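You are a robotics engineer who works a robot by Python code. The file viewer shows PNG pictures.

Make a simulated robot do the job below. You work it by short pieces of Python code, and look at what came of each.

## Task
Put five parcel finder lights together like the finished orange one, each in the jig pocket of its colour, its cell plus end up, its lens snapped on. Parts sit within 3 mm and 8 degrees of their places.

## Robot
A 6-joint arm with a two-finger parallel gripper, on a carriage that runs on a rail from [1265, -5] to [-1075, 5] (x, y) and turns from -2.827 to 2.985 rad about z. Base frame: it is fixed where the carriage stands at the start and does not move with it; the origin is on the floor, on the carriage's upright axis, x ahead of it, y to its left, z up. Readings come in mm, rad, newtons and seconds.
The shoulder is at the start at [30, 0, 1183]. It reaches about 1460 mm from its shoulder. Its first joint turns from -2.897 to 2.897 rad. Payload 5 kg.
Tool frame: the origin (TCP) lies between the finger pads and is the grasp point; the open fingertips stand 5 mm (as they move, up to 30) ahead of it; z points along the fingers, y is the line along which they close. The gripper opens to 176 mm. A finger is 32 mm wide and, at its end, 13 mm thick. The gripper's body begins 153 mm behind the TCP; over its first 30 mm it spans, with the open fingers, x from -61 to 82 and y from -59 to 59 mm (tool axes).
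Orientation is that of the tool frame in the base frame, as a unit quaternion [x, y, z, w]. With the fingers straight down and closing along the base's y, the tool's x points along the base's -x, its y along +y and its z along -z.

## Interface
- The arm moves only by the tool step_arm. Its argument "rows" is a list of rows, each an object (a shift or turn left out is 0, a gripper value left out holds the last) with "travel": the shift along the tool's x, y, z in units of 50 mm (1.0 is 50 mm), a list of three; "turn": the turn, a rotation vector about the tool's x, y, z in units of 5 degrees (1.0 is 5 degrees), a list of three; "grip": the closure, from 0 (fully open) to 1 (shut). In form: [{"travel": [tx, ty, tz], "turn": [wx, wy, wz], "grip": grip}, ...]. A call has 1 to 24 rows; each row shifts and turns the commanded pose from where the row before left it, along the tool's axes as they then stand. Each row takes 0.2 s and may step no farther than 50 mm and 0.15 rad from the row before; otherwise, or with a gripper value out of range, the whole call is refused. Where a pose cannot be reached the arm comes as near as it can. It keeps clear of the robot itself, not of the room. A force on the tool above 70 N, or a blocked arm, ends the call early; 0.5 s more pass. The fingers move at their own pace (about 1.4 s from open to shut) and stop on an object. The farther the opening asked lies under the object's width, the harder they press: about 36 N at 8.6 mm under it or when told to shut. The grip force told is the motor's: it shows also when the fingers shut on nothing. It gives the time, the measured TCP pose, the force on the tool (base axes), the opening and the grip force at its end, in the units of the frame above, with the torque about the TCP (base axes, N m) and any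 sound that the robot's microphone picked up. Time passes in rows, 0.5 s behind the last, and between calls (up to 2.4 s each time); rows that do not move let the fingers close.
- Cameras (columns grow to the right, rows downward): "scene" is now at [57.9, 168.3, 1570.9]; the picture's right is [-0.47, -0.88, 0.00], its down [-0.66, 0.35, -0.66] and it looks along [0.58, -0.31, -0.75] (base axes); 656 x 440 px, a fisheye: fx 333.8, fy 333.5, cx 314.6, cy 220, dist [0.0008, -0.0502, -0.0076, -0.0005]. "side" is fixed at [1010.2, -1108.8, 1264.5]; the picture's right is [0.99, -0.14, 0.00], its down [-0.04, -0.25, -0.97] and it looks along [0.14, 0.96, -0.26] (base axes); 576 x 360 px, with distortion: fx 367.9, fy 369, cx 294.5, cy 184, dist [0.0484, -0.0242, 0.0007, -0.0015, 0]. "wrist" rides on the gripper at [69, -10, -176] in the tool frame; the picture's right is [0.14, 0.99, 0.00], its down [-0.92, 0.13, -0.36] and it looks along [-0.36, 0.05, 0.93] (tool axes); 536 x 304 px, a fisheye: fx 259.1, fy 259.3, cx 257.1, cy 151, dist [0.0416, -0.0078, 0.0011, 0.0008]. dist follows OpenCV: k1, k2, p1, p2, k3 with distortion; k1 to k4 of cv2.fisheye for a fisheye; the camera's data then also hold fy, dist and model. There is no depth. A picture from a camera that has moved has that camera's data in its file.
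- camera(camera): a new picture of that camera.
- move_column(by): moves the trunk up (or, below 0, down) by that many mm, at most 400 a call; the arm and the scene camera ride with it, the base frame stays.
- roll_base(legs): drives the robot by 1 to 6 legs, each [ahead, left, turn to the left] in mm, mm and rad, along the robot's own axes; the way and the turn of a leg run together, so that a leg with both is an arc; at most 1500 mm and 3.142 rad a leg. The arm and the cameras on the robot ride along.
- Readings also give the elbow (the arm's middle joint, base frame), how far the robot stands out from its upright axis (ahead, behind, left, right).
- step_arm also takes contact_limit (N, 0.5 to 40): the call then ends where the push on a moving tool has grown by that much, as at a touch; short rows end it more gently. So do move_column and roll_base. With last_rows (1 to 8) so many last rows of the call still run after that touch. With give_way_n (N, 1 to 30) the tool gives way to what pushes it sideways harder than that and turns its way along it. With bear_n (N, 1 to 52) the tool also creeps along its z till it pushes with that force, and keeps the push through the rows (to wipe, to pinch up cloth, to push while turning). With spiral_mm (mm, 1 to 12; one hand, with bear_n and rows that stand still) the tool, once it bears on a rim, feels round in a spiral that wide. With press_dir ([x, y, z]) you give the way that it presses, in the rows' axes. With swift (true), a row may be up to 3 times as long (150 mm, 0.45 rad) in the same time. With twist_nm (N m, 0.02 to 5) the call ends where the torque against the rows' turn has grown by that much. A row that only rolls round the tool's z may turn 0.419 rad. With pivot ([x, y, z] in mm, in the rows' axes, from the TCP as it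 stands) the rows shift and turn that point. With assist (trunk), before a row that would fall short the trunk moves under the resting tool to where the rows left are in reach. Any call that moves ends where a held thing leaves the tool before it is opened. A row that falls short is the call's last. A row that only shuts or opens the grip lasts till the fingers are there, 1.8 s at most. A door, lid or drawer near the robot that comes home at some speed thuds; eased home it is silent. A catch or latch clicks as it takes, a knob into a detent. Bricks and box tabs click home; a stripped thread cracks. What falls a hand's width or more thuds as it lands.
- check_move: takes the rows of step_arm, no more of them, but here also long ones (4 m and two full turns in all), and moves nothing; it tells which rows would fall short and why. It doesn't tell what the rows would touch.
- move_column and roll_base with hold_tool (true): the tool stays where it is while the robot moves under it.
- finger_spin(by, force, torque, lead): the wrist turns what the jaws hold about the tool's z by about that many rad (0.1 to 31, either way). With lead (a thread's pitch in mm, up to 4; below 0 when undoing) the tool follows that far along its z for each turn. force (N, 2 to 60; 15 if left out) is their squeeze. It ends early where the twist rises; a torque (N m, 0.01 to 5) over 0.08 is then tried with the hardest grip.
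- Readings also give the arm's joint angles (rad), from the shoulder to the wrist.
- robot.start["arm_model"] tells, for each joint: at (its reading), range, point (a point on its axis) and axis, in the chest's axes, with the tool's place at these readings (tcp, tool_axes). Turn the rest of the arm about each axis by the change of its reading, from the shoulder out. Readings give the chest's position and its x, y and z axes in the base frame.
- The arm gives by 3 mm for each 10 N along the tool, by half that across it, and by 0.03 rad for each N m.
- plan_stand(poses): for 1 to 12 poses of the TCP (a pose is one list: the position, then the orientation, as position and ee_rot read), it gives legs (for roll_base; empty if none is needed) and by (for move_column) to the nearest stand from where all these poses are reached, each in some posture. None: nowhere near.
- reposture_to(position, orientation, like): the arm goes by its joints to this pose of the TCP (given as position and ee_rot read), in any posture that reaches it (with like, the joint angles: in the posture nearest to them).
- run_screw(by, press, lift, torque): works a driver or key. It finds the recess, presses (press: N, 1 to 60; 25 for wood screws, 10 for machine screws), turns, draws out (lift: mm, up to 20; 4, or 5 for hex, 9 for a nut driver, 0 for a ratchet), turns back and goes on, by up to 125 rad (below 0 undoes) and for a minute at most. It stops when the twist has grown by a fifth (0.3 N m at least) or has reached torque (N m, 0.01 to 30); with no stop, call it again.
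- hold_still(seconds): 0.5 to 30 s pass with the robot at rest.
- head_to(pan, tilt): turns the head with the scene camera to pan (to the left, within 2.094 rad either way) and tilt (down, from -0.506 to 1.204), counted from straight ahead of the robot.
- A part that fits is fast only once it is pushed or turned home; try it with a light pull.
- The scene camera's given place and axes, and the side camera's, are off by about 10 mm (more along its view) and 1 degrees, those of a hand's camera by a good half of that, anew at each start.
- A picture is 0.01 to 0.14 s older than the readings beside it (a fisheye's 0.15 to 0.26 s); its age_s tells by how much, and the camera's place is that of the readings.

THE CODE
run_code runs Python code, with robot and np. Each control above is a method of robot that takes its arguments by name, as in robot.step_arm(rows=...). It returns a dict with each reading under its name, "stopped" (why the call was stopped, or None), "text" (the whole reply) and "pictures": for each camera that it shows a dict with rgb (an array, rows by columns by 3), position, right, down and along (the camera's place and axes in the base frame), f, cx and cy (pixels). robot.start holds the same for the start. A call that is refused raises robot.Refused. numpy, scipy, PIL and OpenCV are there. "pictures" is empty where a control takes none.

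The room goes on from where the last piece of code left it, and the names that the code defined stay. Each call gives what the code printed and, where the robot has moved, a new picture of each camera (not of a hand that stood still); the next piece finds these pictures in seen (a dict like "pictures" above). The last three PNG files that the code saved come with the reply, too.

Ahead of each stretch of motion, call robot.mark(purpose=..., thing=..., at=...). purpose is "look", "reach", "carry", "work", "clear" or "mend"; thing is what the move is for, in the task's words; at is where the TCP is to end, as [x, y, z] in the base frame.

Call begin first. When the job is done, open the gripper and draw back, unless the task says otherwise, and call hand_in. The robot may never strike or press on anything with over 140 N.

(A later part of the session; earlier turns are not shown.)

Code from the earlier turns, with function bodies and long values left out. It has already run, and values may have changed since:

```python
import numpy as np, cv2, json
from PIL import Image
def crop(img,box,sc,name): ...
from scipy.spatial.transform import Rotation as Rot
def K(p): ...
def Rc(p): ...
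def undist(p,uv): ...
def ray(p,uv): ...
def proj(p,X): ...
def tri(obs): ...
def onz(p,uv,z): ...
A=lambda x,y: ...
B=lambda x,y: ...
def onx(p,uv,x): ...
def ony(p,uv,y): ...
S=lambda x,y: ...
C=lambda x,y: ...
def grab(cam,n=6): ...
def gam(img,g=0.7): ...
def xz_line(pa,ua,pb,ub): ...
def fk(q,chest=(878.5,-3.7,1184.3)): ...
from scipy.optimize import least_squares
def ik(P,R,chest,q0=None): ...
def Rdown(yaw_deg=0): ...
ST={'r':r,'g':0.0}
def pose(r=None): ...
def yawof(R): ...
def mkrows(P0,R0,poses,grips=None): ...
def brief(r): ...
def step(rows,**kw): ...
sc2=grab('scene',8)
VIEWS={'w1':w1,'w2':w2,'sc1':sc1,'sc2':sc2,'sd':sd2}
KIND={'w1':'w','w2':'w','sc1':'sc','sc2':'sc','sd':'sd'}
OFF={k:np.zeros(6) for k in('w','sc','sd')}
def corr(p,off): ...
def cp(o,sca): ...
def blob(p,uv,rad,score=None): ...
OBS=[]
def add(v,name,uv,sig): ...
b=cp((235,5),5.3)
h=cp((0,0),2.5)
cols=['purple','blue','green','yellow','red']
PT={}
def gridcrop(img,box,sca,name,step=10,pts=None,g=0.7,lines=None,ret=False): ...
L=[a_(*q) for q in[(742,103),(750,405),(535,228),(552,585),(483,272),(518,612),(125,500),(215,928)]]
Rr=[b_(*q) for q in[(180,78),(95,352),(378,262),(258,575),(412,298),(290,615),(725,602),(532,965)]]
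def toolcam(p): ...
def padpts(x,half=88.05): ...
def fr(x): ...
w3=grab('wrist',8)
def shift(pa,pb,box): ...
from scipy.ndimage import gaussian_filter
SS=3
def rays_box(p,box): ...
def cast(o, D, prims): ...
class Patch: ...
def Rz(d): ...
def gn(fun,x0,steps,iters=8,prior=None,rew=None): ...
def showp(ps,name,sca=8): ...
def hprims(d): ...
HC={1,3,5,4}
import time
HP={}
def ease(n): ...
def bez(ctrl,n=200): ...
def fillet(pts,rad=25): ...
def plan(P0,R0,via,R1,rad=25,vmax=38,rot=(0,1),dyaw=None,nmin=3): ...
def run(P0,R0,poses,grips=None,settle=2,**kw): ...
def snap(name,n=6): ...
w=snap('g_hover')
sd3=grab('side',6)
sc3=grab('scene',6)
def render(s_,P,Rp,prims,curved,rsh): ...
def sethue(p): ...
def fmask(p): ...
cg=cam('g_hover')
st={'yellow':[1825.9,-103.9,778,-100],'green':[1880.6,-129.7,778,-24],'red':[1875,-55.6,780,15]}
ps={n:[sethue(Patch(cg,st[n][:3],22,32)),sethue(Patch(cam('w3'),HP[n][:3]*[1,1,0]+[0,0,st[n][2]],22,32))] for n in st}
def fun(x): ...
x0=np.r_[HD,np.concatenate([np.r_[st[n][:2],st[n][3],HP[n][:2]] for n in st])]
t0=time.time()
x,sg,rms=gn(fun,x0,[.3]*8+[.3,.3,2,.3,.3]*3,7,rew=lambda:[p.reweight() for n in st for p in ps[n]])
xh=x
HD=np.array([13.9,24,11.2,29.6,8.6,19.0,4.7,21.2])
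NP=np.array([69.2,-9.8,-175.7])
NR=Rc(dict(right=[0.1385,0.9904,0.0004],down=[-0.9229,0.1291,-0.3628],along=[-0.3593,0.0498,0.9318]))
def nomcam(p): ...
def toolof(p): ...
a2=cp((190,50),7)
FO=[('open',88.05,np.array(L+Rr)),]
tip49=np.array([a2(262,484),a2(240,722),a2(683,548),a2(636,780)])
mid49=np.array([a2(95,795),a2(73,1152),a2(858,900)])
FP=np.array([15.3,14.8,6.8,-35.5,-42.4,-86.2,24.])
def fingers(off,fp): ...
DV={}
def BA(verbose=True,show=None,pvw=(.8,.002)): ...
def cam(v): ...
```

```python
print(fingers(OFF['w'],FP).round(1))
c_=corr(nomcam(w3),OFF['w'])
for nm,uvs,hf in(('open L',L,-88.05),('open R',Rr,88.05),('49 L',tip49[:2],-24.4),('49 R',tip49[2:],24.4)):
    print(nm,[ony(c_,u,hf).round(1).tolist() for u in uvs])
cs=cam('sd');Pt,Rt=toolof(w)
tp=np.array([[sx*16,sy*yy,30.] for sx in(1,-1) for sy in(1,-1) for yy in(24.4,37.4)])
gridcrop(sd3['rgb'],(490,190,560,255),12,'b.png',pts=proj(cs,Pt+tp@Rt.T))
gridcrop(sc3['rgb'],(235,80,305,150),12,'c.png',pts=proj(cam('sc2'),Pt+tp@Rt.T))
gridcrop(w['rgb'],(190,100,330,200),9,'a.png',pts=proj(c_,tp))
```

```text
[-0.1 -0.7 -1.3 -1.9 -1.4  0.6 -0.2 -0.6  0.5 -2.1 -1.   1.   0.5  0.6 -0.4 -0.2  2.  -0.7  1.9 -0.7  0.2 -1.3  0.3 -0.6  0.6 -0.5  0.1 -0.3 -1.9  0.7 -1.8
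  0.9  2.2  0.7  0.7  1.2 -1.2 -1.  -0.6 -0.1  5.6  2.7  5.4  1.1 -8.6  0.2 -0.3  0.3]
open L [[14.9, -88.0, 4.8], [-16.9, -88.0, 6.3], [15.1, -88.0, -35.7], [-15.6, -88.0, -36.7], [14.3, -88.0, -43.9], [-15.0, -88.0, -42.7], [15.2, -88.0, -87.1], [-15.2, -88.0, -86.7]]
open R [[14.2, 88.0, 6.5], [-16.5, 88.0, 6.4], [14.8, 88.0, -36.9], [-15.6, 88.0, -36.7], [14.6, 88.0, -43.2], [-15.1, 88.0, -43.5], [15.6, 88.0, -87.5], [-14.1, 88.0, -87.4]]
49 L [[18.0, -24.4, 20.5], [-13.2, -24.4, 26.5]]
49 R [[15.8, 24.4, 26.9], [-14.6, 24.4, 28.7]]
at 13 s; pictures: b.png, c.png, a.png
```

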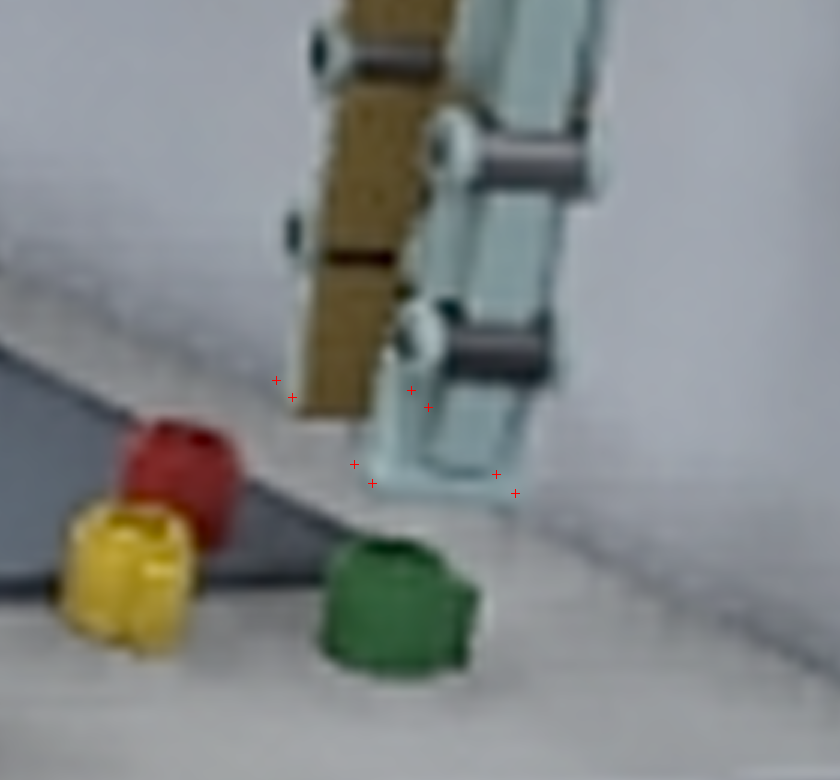

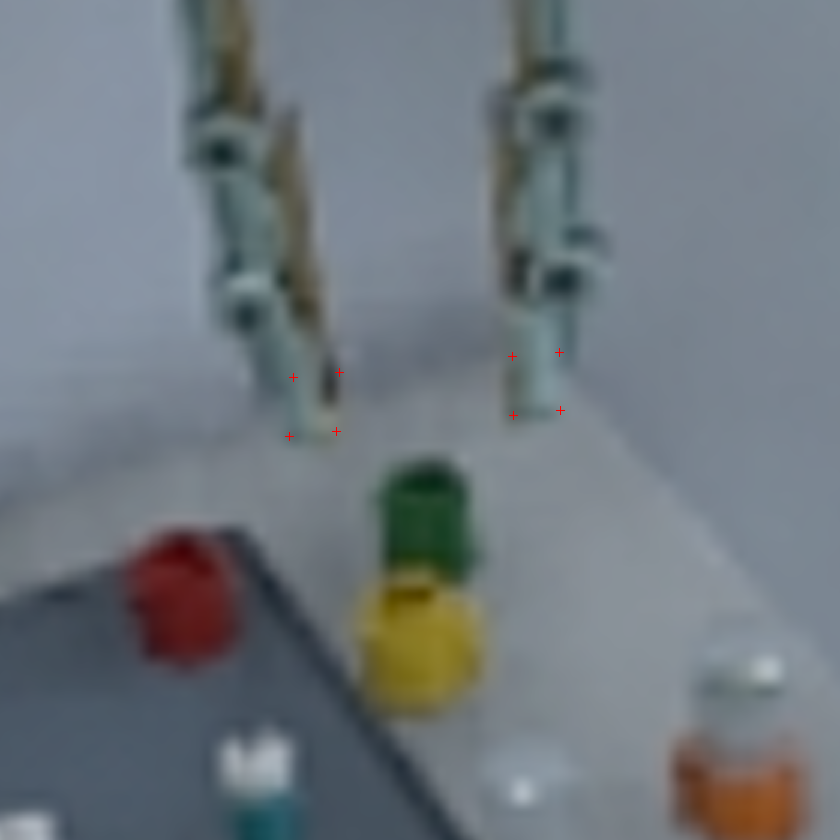

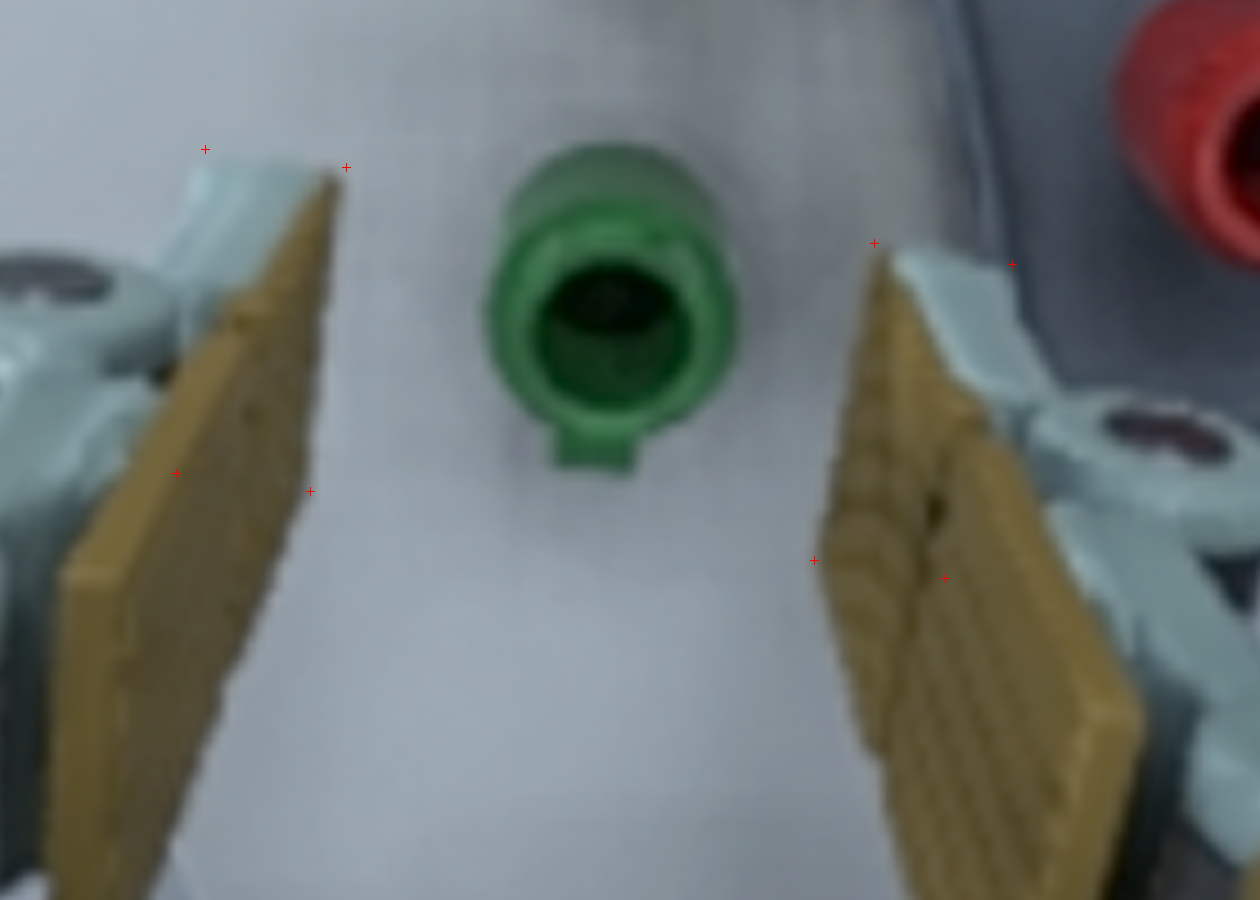

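```python
def fingers(off,fp):
    c_=corr(nomcam(w3),off);out=[((proj(c_,padpts(fp[:6]))-FO[0][2])/.7).ravel()]
    P_=padpts(fp[:6],24.6)+[0,0,fp[6]]
    out.append(((proj(c_,P_[[0,1,8,9]])-tip49)/.45).ravel())
    out.append([(fp[2]-5)/1.0,(fp[2]+fp[6]-30)/1.0]);return np.concatenate(out)
BA(show=('h_','lab_g','screw'))
def stretch(im,lo,hi): return np.clip((im-lo)/(hi-lo)*255,0,255).astype(np.uint8)
c3=cam('w3');zj=PT['lab_green'][2]
def circ(c_,r_,n=40):
    t=np.linspace(0,2*np.pi,n);return np.array(c_)+np.c_[r_*np.cos(t),r_*np.sin(t),0*t]
pk0={}
for n,q in zip(cols,[(253,237),(533,293),(784,355),(998,417),(1175,476)]):
    pk0[n]=onz(c3,b(*q)+[-.3,-.9],zj);print(n,pk0[n])
im=stretch(w3['f32'],10,70)
o1=gridcrop(im,(315,40,485,115),8,None,g=None,ret=True)
o2=gridcrop(im,(315,40,485,115),8,None,g=None,ret=True,lines=[proj(c3,circ(pk0[n]-[0,0,d],14.5)) for n in cols for d in(0,12)])
Image.fromarray(np.vstack([o1,o2])).save('a.png')
gridcrop(stretch(w3['f32'],10,70),(260,30,360,85),13,'b.png',g=None)
gridcrop(stretch(sc2['f32'],5,60),(180,165,310,225),10,'c.png',g=None)
```

```text
w [ 1.8 -0.4 -0.1] [0.07, 0.13, -0.44] +- [0.7 0.6 0.9] [0.16, 0.18, 0.08]
sc [-8.1 -5.3 17.8] [-1.53, -1.62, -0.03] +- [4.2 4.4 4.9] [0.24, 0.25, 0.18]
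sd [ 4.  -2.2 -2.5] [0.03, 0.09, 0.38] +- [4.3 4.7 5.4] [0.21, 0.18, 0.26]
fingers [ 15.2  14.9   4.9 -36.7 -43.5 -86.9  25.2] 0.87
g_hover rms 0.19 [ 0.5 -1.   0.9] [0.05, -0.04, -0.04] []
sc1 rms 0.26 [ 0.3  0.1 -0.1] [-0.01, 0.03, 0.01] []
sc2 rms 0.33 [-0.4 -0.2  0.2] [0.01, -0.03, -0.01] [('jigA', [0.2, 1.5])]
sd rms 0.27 [ 0.1 -0.  -0. ] [0.0, 0.0, 0.0] []
w1 rms 0.26 [ 0.2 -0.9 -1. ] [-0.15, 0.1, -0.06] []
w3 rms 0.29 [-0.8  0.8 -0.7] [-0.15, -0.04, 0.05] []
h_blue [1927.2  296.   806.9] [3.6 2.9 3.3]
h_green [1884.1 -131.5  807.2] [1.3 0.9 2.1]
h_purple [1685.5  306.   807. ] [1.6 2.7 2.7]
h_red [1880.1  -56.7  811.4] [1.3 0.9 2.1]
h_yellow [1829.8 -105.1  808.4] [1.1 0.8 1.9]
lab_green [1581.4   56.5  796.6] [1.1 1.3 2.1]
screw [1609.9 -135.1  781.3] [1.2 1.1 2.3]
purple [1610.6  -86.3  796.6]
blue [1611.   -14.6  796.6]
green [1611.2   57.4  796.6]
yellow [1611.3  129.6  796.6]
red [1611.5  202.3  796.6]
at 13 s; pictures: a.png, b.png, c.png
```

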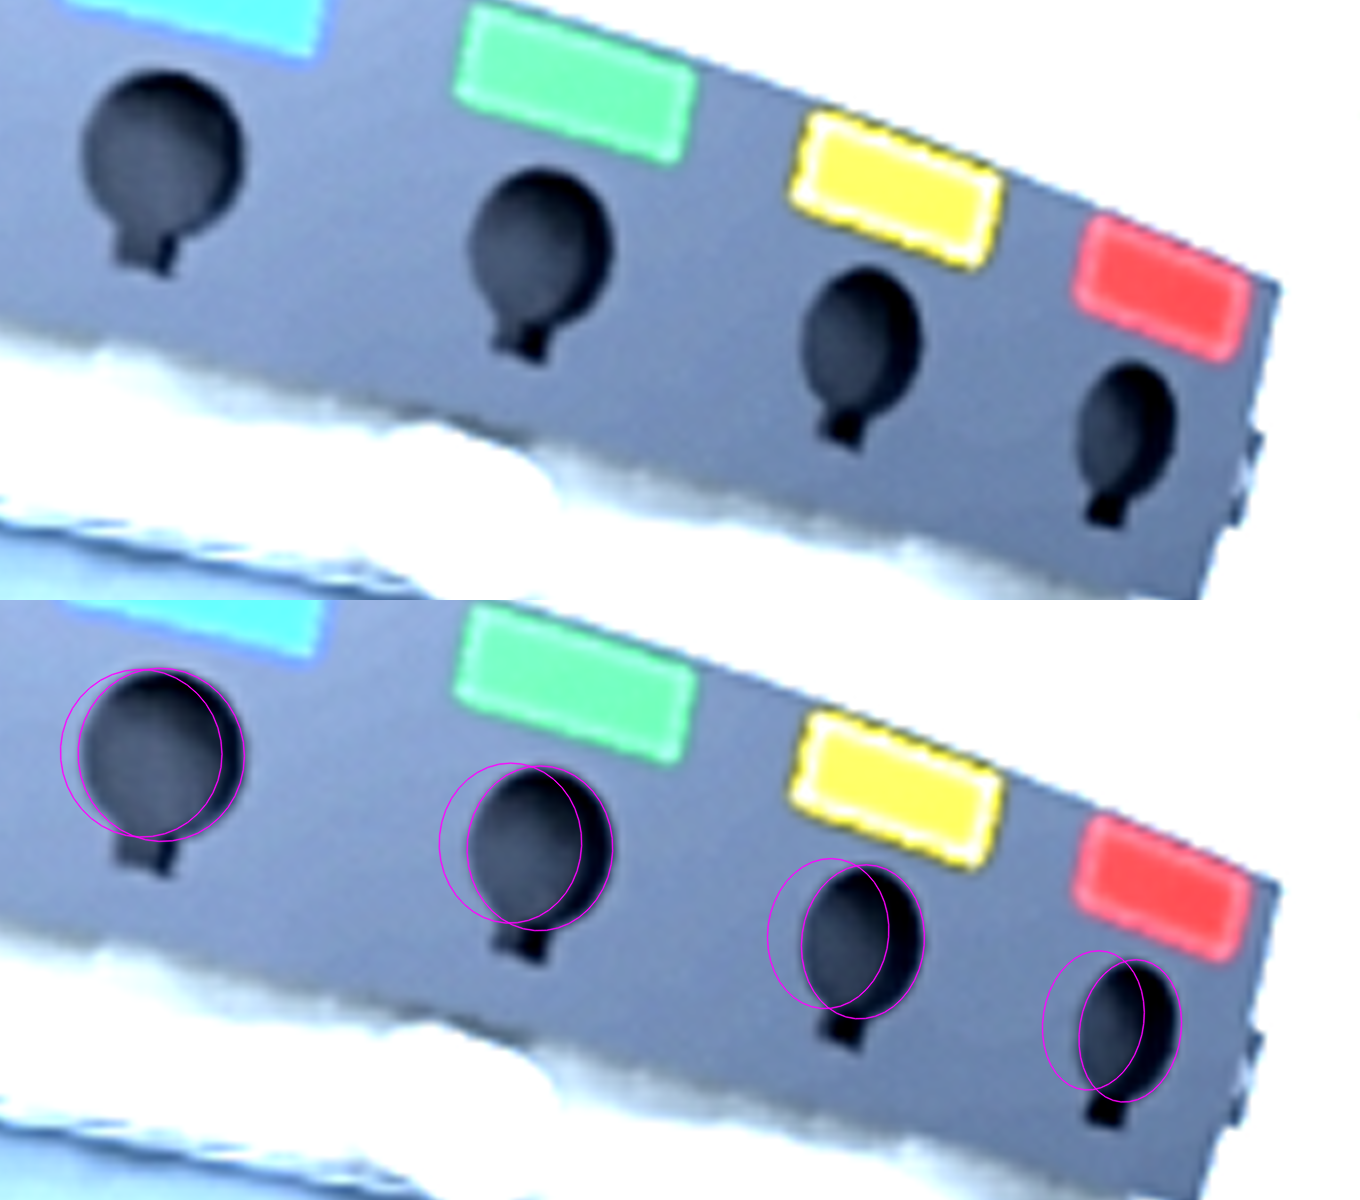

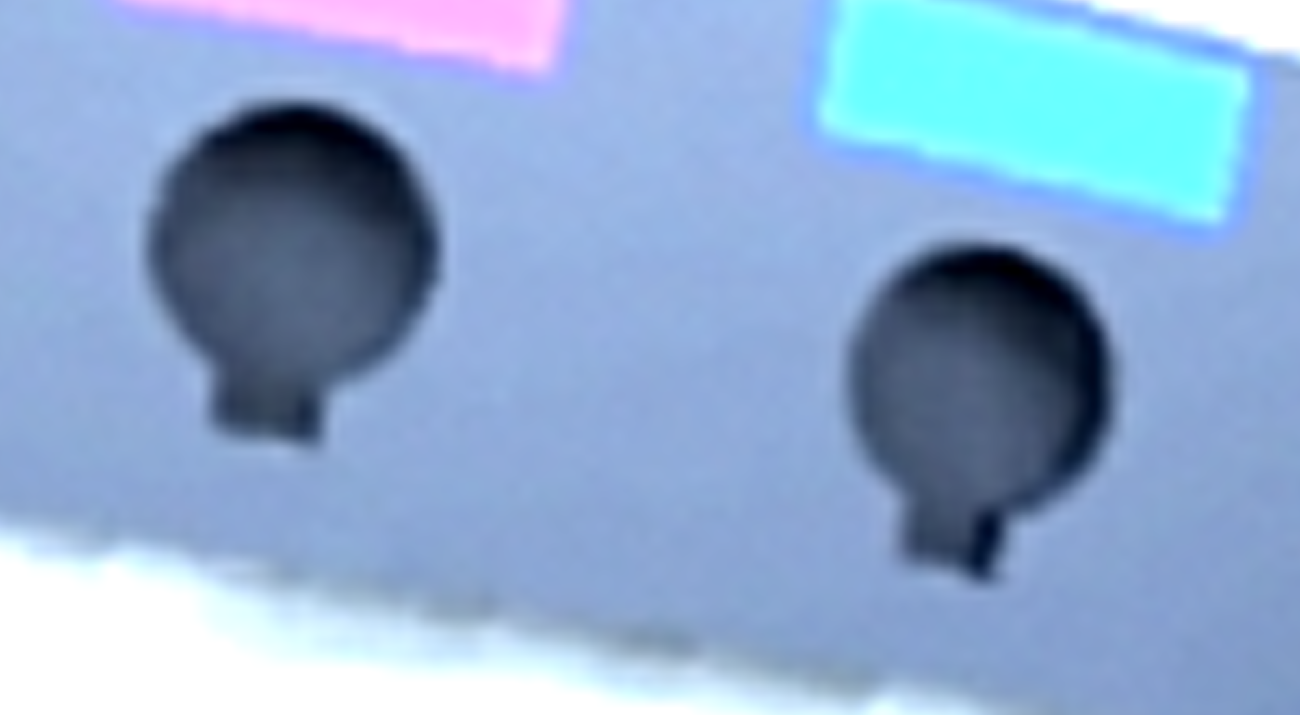

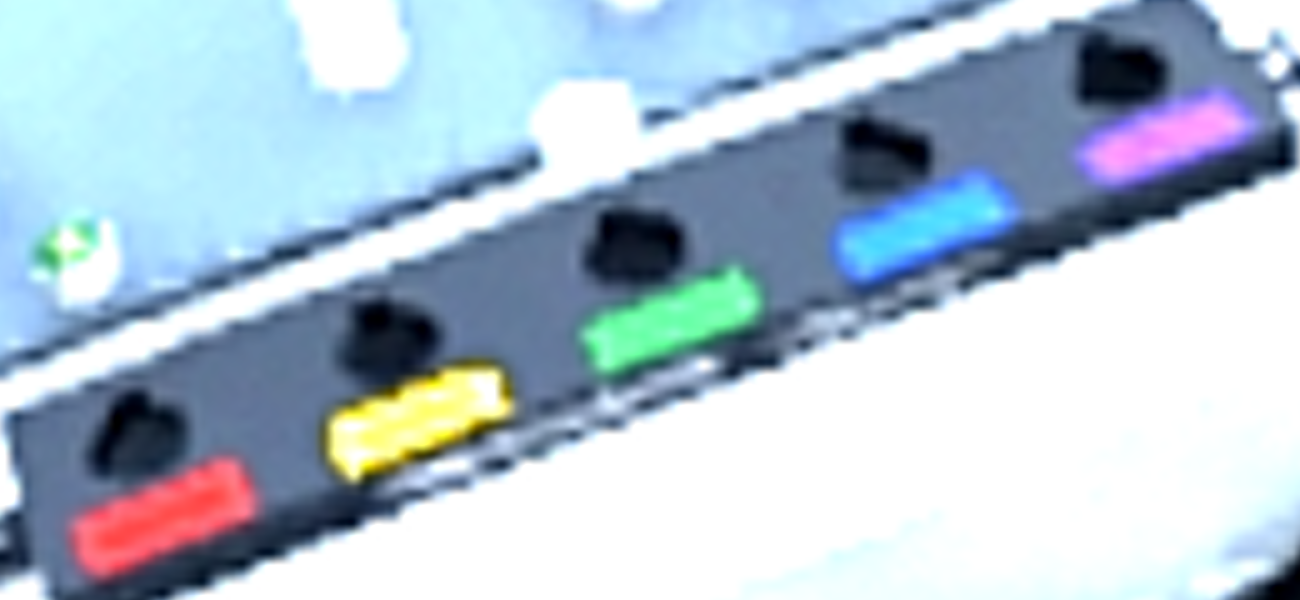

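```python
def XC(): return corr(nomcam(w3),OFF['w'])
def toolpose(c_):
    X=XC();R=Rc(c_)@Rc(X).T;return np.array(c_['position'])-R@X['position'],R
def gw(wd): return 1-(wd+.4)/176.1
P0,R0=toolpose(cam('g_hover'));print(P0,yawof(R0),np.degrees(R0[:2,2]))
T=np.array([1884.1,-131.5,821.5])
ps_=plan(P0,R0,[T+[0,0,25],T],Rdown(-20.3),rad=15,vmax=16,rot=(0,.5));n=len(ps_)
run(P0,R0,ps_,[gw(43)]*n,settle=3,contact_limit=None) if False else run(P0,R0,ps_,[gw(43)]*n,settle=3)
w=snap('g_down');print(toolof(w)[0]);gridcrop(w['rgb'],(170,30,380,220),6,'a.png')
```

```text
[1877.  -132.1  866.5] -21.988202445573577 [ 0.2 -0.1]
t 14.5 P [1885.1 -132.6  821.5] yaw -20.62 lean(0.00,0.00) F [0.2, -0.3, 0.2] M [-0.01, -0.02, -0.04] w 43.0 gf 0.1 stop: None
    ['mean force: [-0.01, 0.15, -0.29]']
  err vs aim [ 1.  -1.1  0. ] [-0.0, -0.0, -0.32]
[1883.1 -131.6  820.5]
at 15 s; pictures: scene, wrist, side, a.png
```

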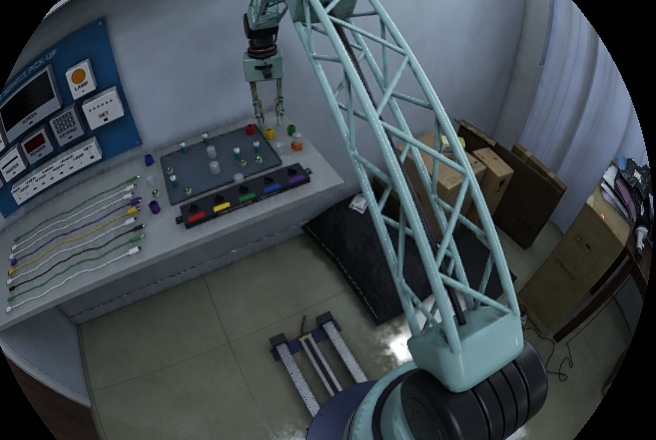

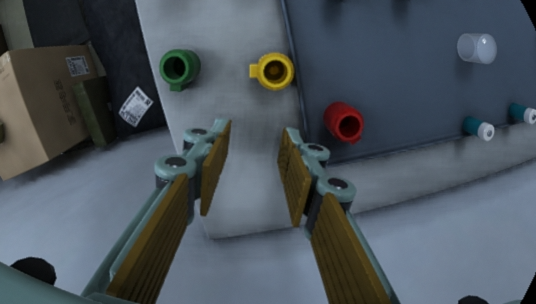

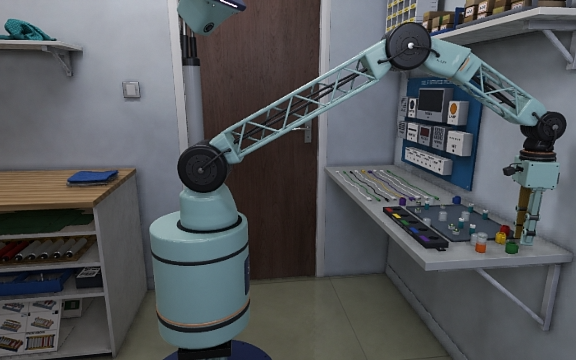

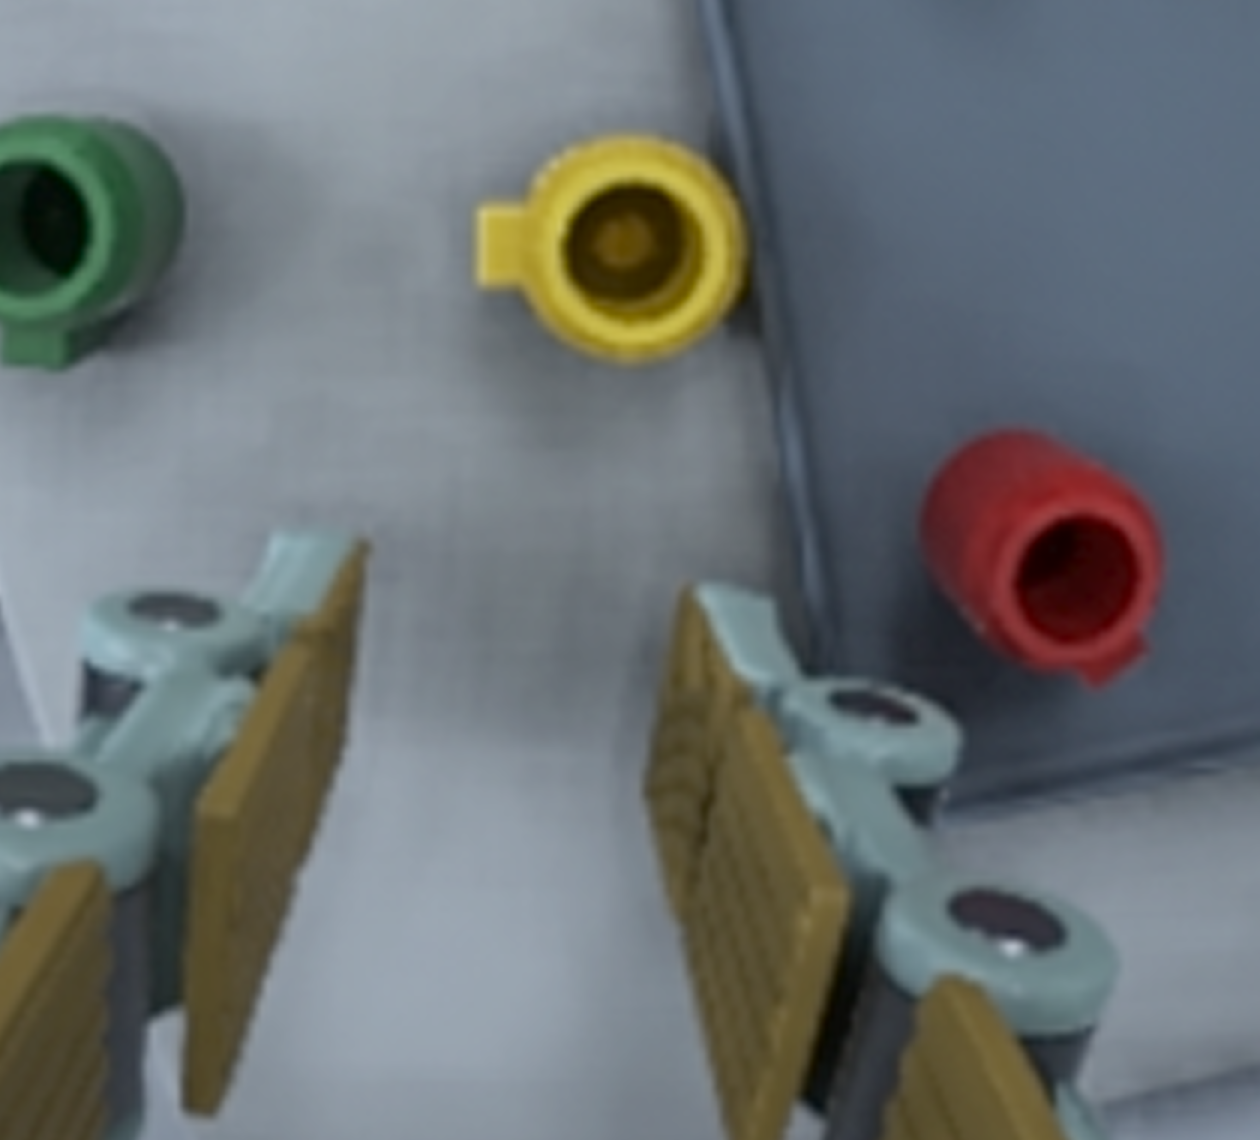

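```python
sd4=grab('side',6);sc4=grab('scene',6)
o1=gridcrop(sd3['rgb'],(380,185,560,265),7,None,ret=True);o2=gridcrop(sd4['rgb'],(380,185,560,265),7,None,ret=True);Image.fromarray(np.vstack([o1,o2])).save('a.png')
o1=gridcrop(sc3['rgb'],(135,105,335,225),5,None,ret=True);o2=gridcrop(sc4['rgb'],(135,105,335,225),5,None,ret=True);Image.fromarray(np.vstack([o1,o2])).save('b.png')
def fitH(c_,P,yaw,it=6,freez=False,mask=None):
    p=sethue(Patch(c_,P,22,32,mask))
    f_=lambda x:p.render(np.r_[x[:2],P[2]],Rz(x[2]),hprims(HD),HC,HD[0])
    x,sg,rms=gn(f_,np.r_[P[:2],yaw],[.3,.3,2],it,rew=p.reweight);return np.r_[x[:2],P[2],x[2]],sg,rms,p
c_=cam('g_down');a3=cp((170,30),6);pp=[]
for n,q,y,z in[('green',(35,228),-20,777.8),('yellow',(634,250),-102,778.5),('red',(1078,578),25,781.5)]:
    P=onz(c_,a3(*q),z+29.6);P[2]=z;x,sg,rms,p=fitH(c_,P,y);print(n,x,sg,rms);pp.append(p)
    add('g_down','h_'+n+('2' if n=='green' else ''),proj(c_,x[:3]+[0,0,29.6])[0],.2)
showp(pp,'c.png')
```

```text
green [1809.1 -176.3  777.8  -21.9] [0.  0.  0.3] 5.856051122812618
yellow [1829.2 -104.8  778.5 -102.4] [0.  0.  0.4] 11.275558672221534
red [1879.7  -56.5  781.5   24.5] [0.  0.  0.3] 4.550548474690704
at 15 s; pictures: a.png, b.png, c.png
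```

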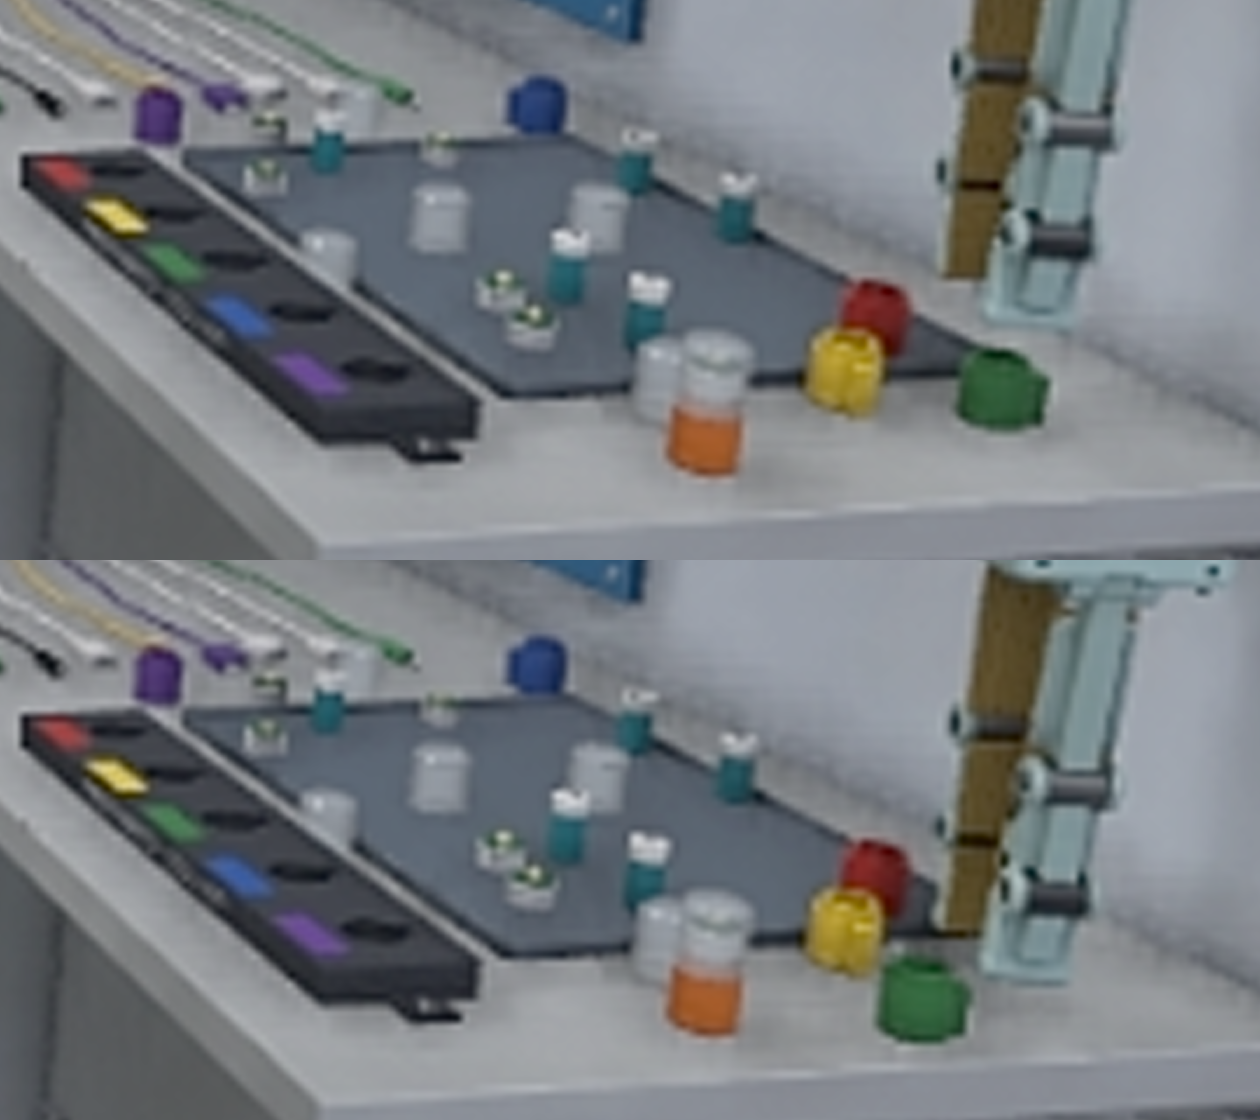

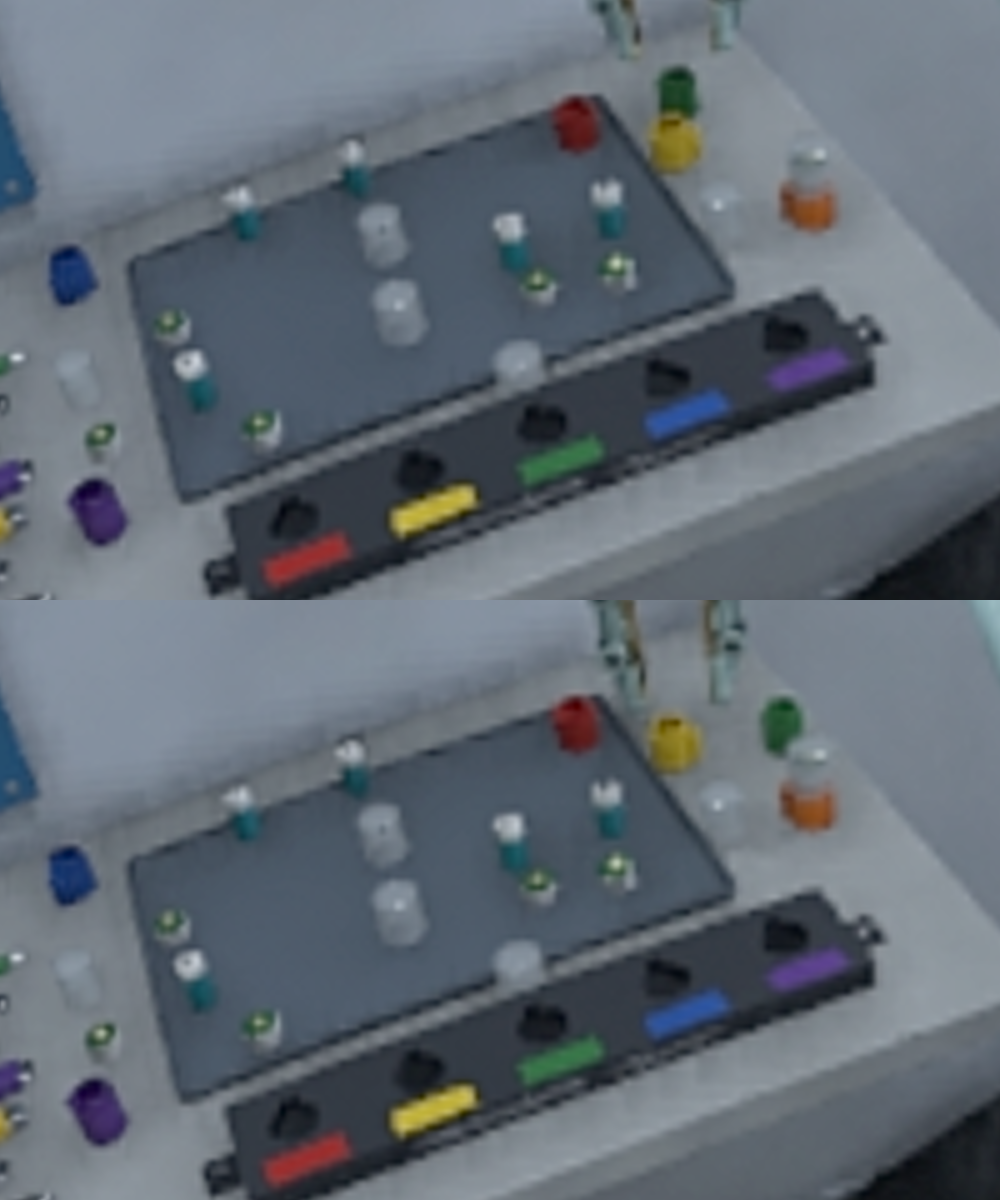

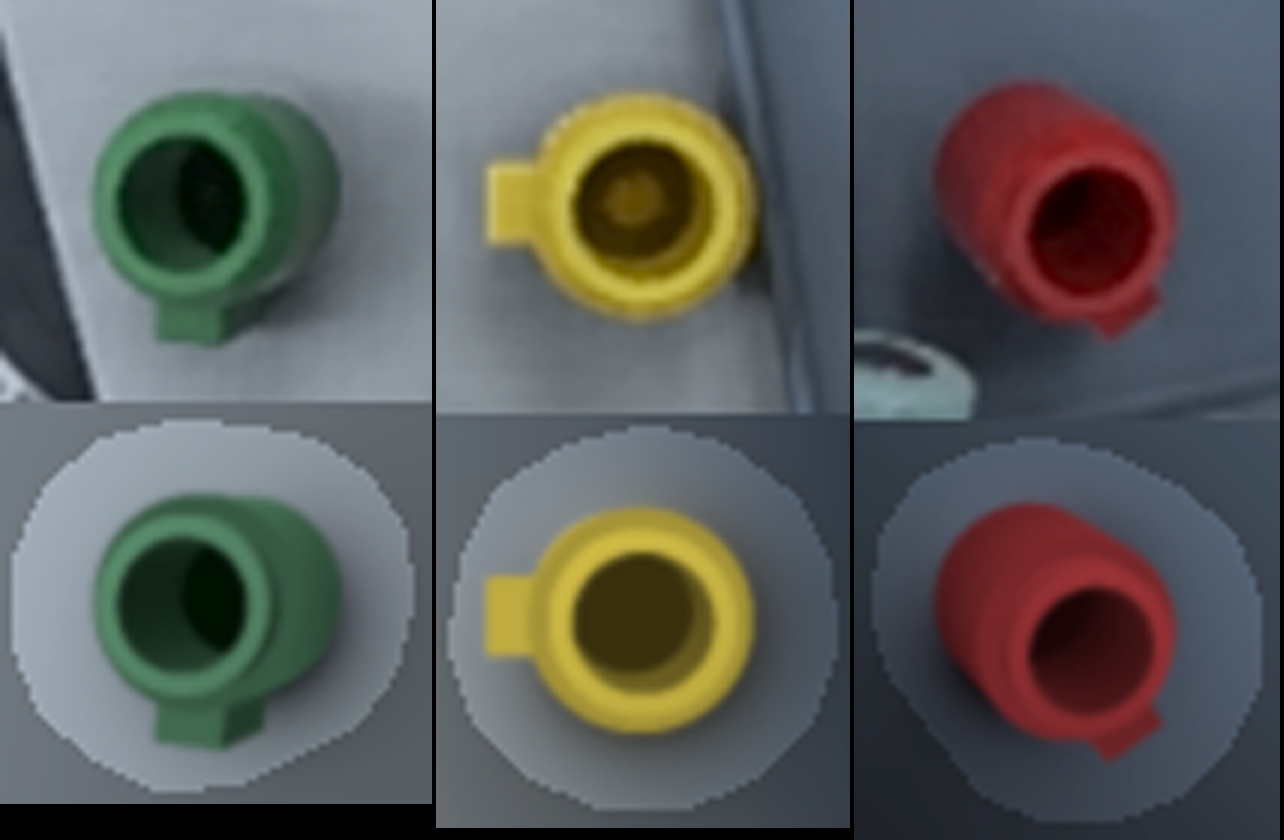

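```python
P0,R0=toolpose(cam('g_down'));P0=P0+[.5,-.3,0];print(P0,yawof(R0))
T=np.array([1809.6,-176.6,821.5])
robot.mark(purpose="mend",thing="green housing, found at a new place",at=T.tolist())
ps_=plan(P0,R0,[[P0[0]-12,P0[1]-7,858],[T[0],T[1],858],T],Rdown(-21.8),rad=22,vmax=24);n=len(ps_)
run(P0,R0,ps_,[gw(43)]*n,settle=3)
w=snap('g_down2');print(toolpose(cam('g_down2'))[0]);gridcrop(w['rgb'],(170,30,380,220),6,'a.png')
```

```text
[1883.6 -131.9  820.5] -20.559575455865232
t 16.8 P [1808.8 -174.2  825.9] yaw -21.45 lean(0.23,-0.04) F [0.1, 0.4, 0.0] M [0.01, -0.03, -0.03] w 43.0 gf 0.0 stop: None
    ['mean force: [0.35, -0.42, -0.1]']
  err vs aim [-0.8  2.4  4.4] [-0.04, -0.23, 0.35]
[1808.1 -175.3  825.7]
at 17 s; pictures: scene, wrist, side, a.png
```

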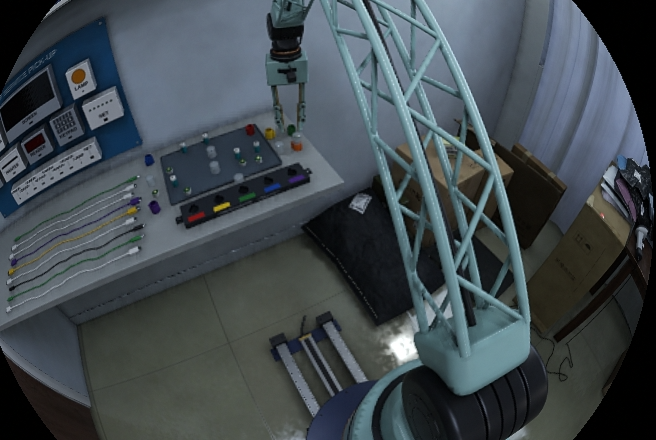

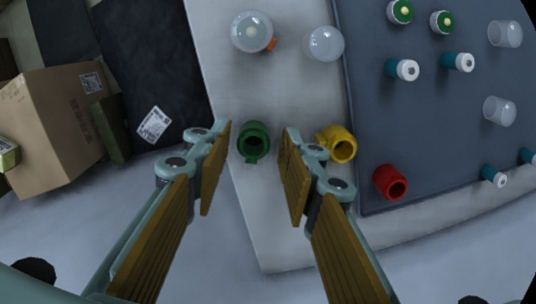

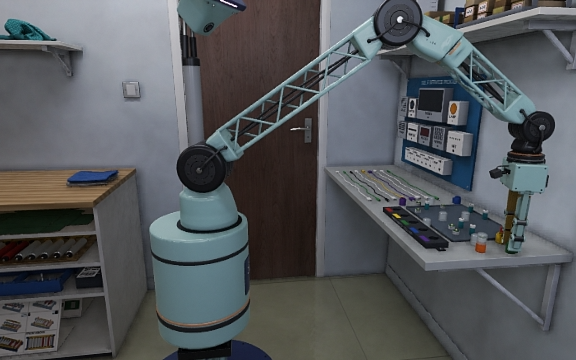

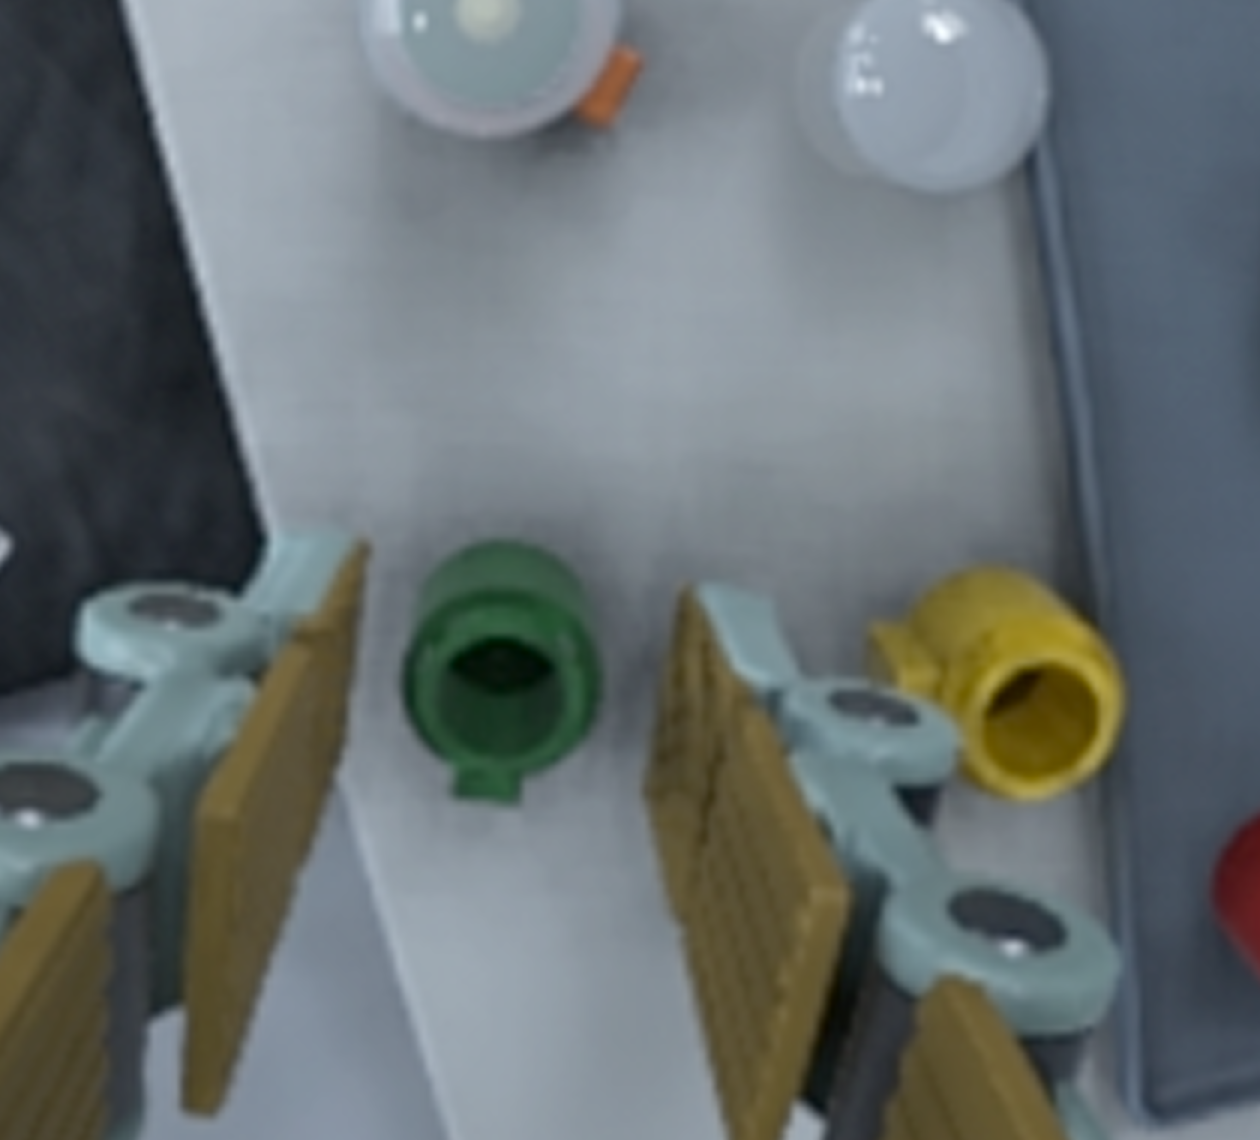

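```python
print(ST['r']['text'])
c_=cam('g_down2');pp=[]
for n,q,y,z in[('green',(502,693),-21,777.8),('yellow',(1040,730),-102,778.5),('red',(1320,930),25,781.5)]:
    P=onz(c_,a3(*q),z+29.6);P[2]=z
    mk=np.zeros((304,536),bool)
    if n=='green': mk[:,:232]=True;mk[:,277:]=True
    if n=='yellow': mk[140:,:331]=True
    x,sg,rms,p=fitH(c_,P,y,mask=mk);print(n,x,sg,rms);pp.append(p)
    add('g_down2','h_'+n+('2' if n=='green' else ''),proj(c_,x[:3]+[0,0,29.6])[0],.2 if n!='yellow' else .3)
showp(pp,'c.png')
gridcrop(w['rgb'],(220,0,536,130),4.2,'a.png',pts=proj(c_,[PT[n] for n in PT]))
gridcrop(w['rgb'],(220,0,360,75),9,'b.png')
```

```text
time: 16.8
position: [1808.8, -174.2, 825.9]
ee_rot: [0.186, 0.982, 0.0, 0.002]
wrist_force: [0.1, 0.4, 0.0]
mean force: [0.35, -0.42, -0.1]
moment: [0.01, -0.03, -0.03]
grip_width: 43.0
grip_force: 0.0
joint angles: [0.183, 0.869, 0.0, 1.391, 0.002, 0.88, 0.185]
elbow: [1422.8, -103.1, 1422.3]
joints allow a turn about the tool's z of: [2.793, -3.142]
trunk travel left (down, up): [-5.0, 345.0]
robot x, y, heading: [876.7, -4.4, -0.004]
stands out: [994.0, 2183.0, 348.0, 247.0]
chest position: [877.8, -5.1, 1039.6]
chest axes: [[1.0, -0.005, 0.0], [0.005, 1.0, 0.0], [0.0, 0.0, 1.0]]
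head pan, tilt: [-0.492, 0.845]
green [1808.4 -176.6  777.8  -20.9] [0.  0.  0.2] 4.638380146981336
yellow [1828.  -105.   778.5 -102.3] [0.  0.  0.8] 8.969718655298532
red [1875.5  -59.1  781.5    6.6] [0.1 0.1 0.9] 5.624511970391061
at 17 s; pictures: c.png, a.png, b.png
```

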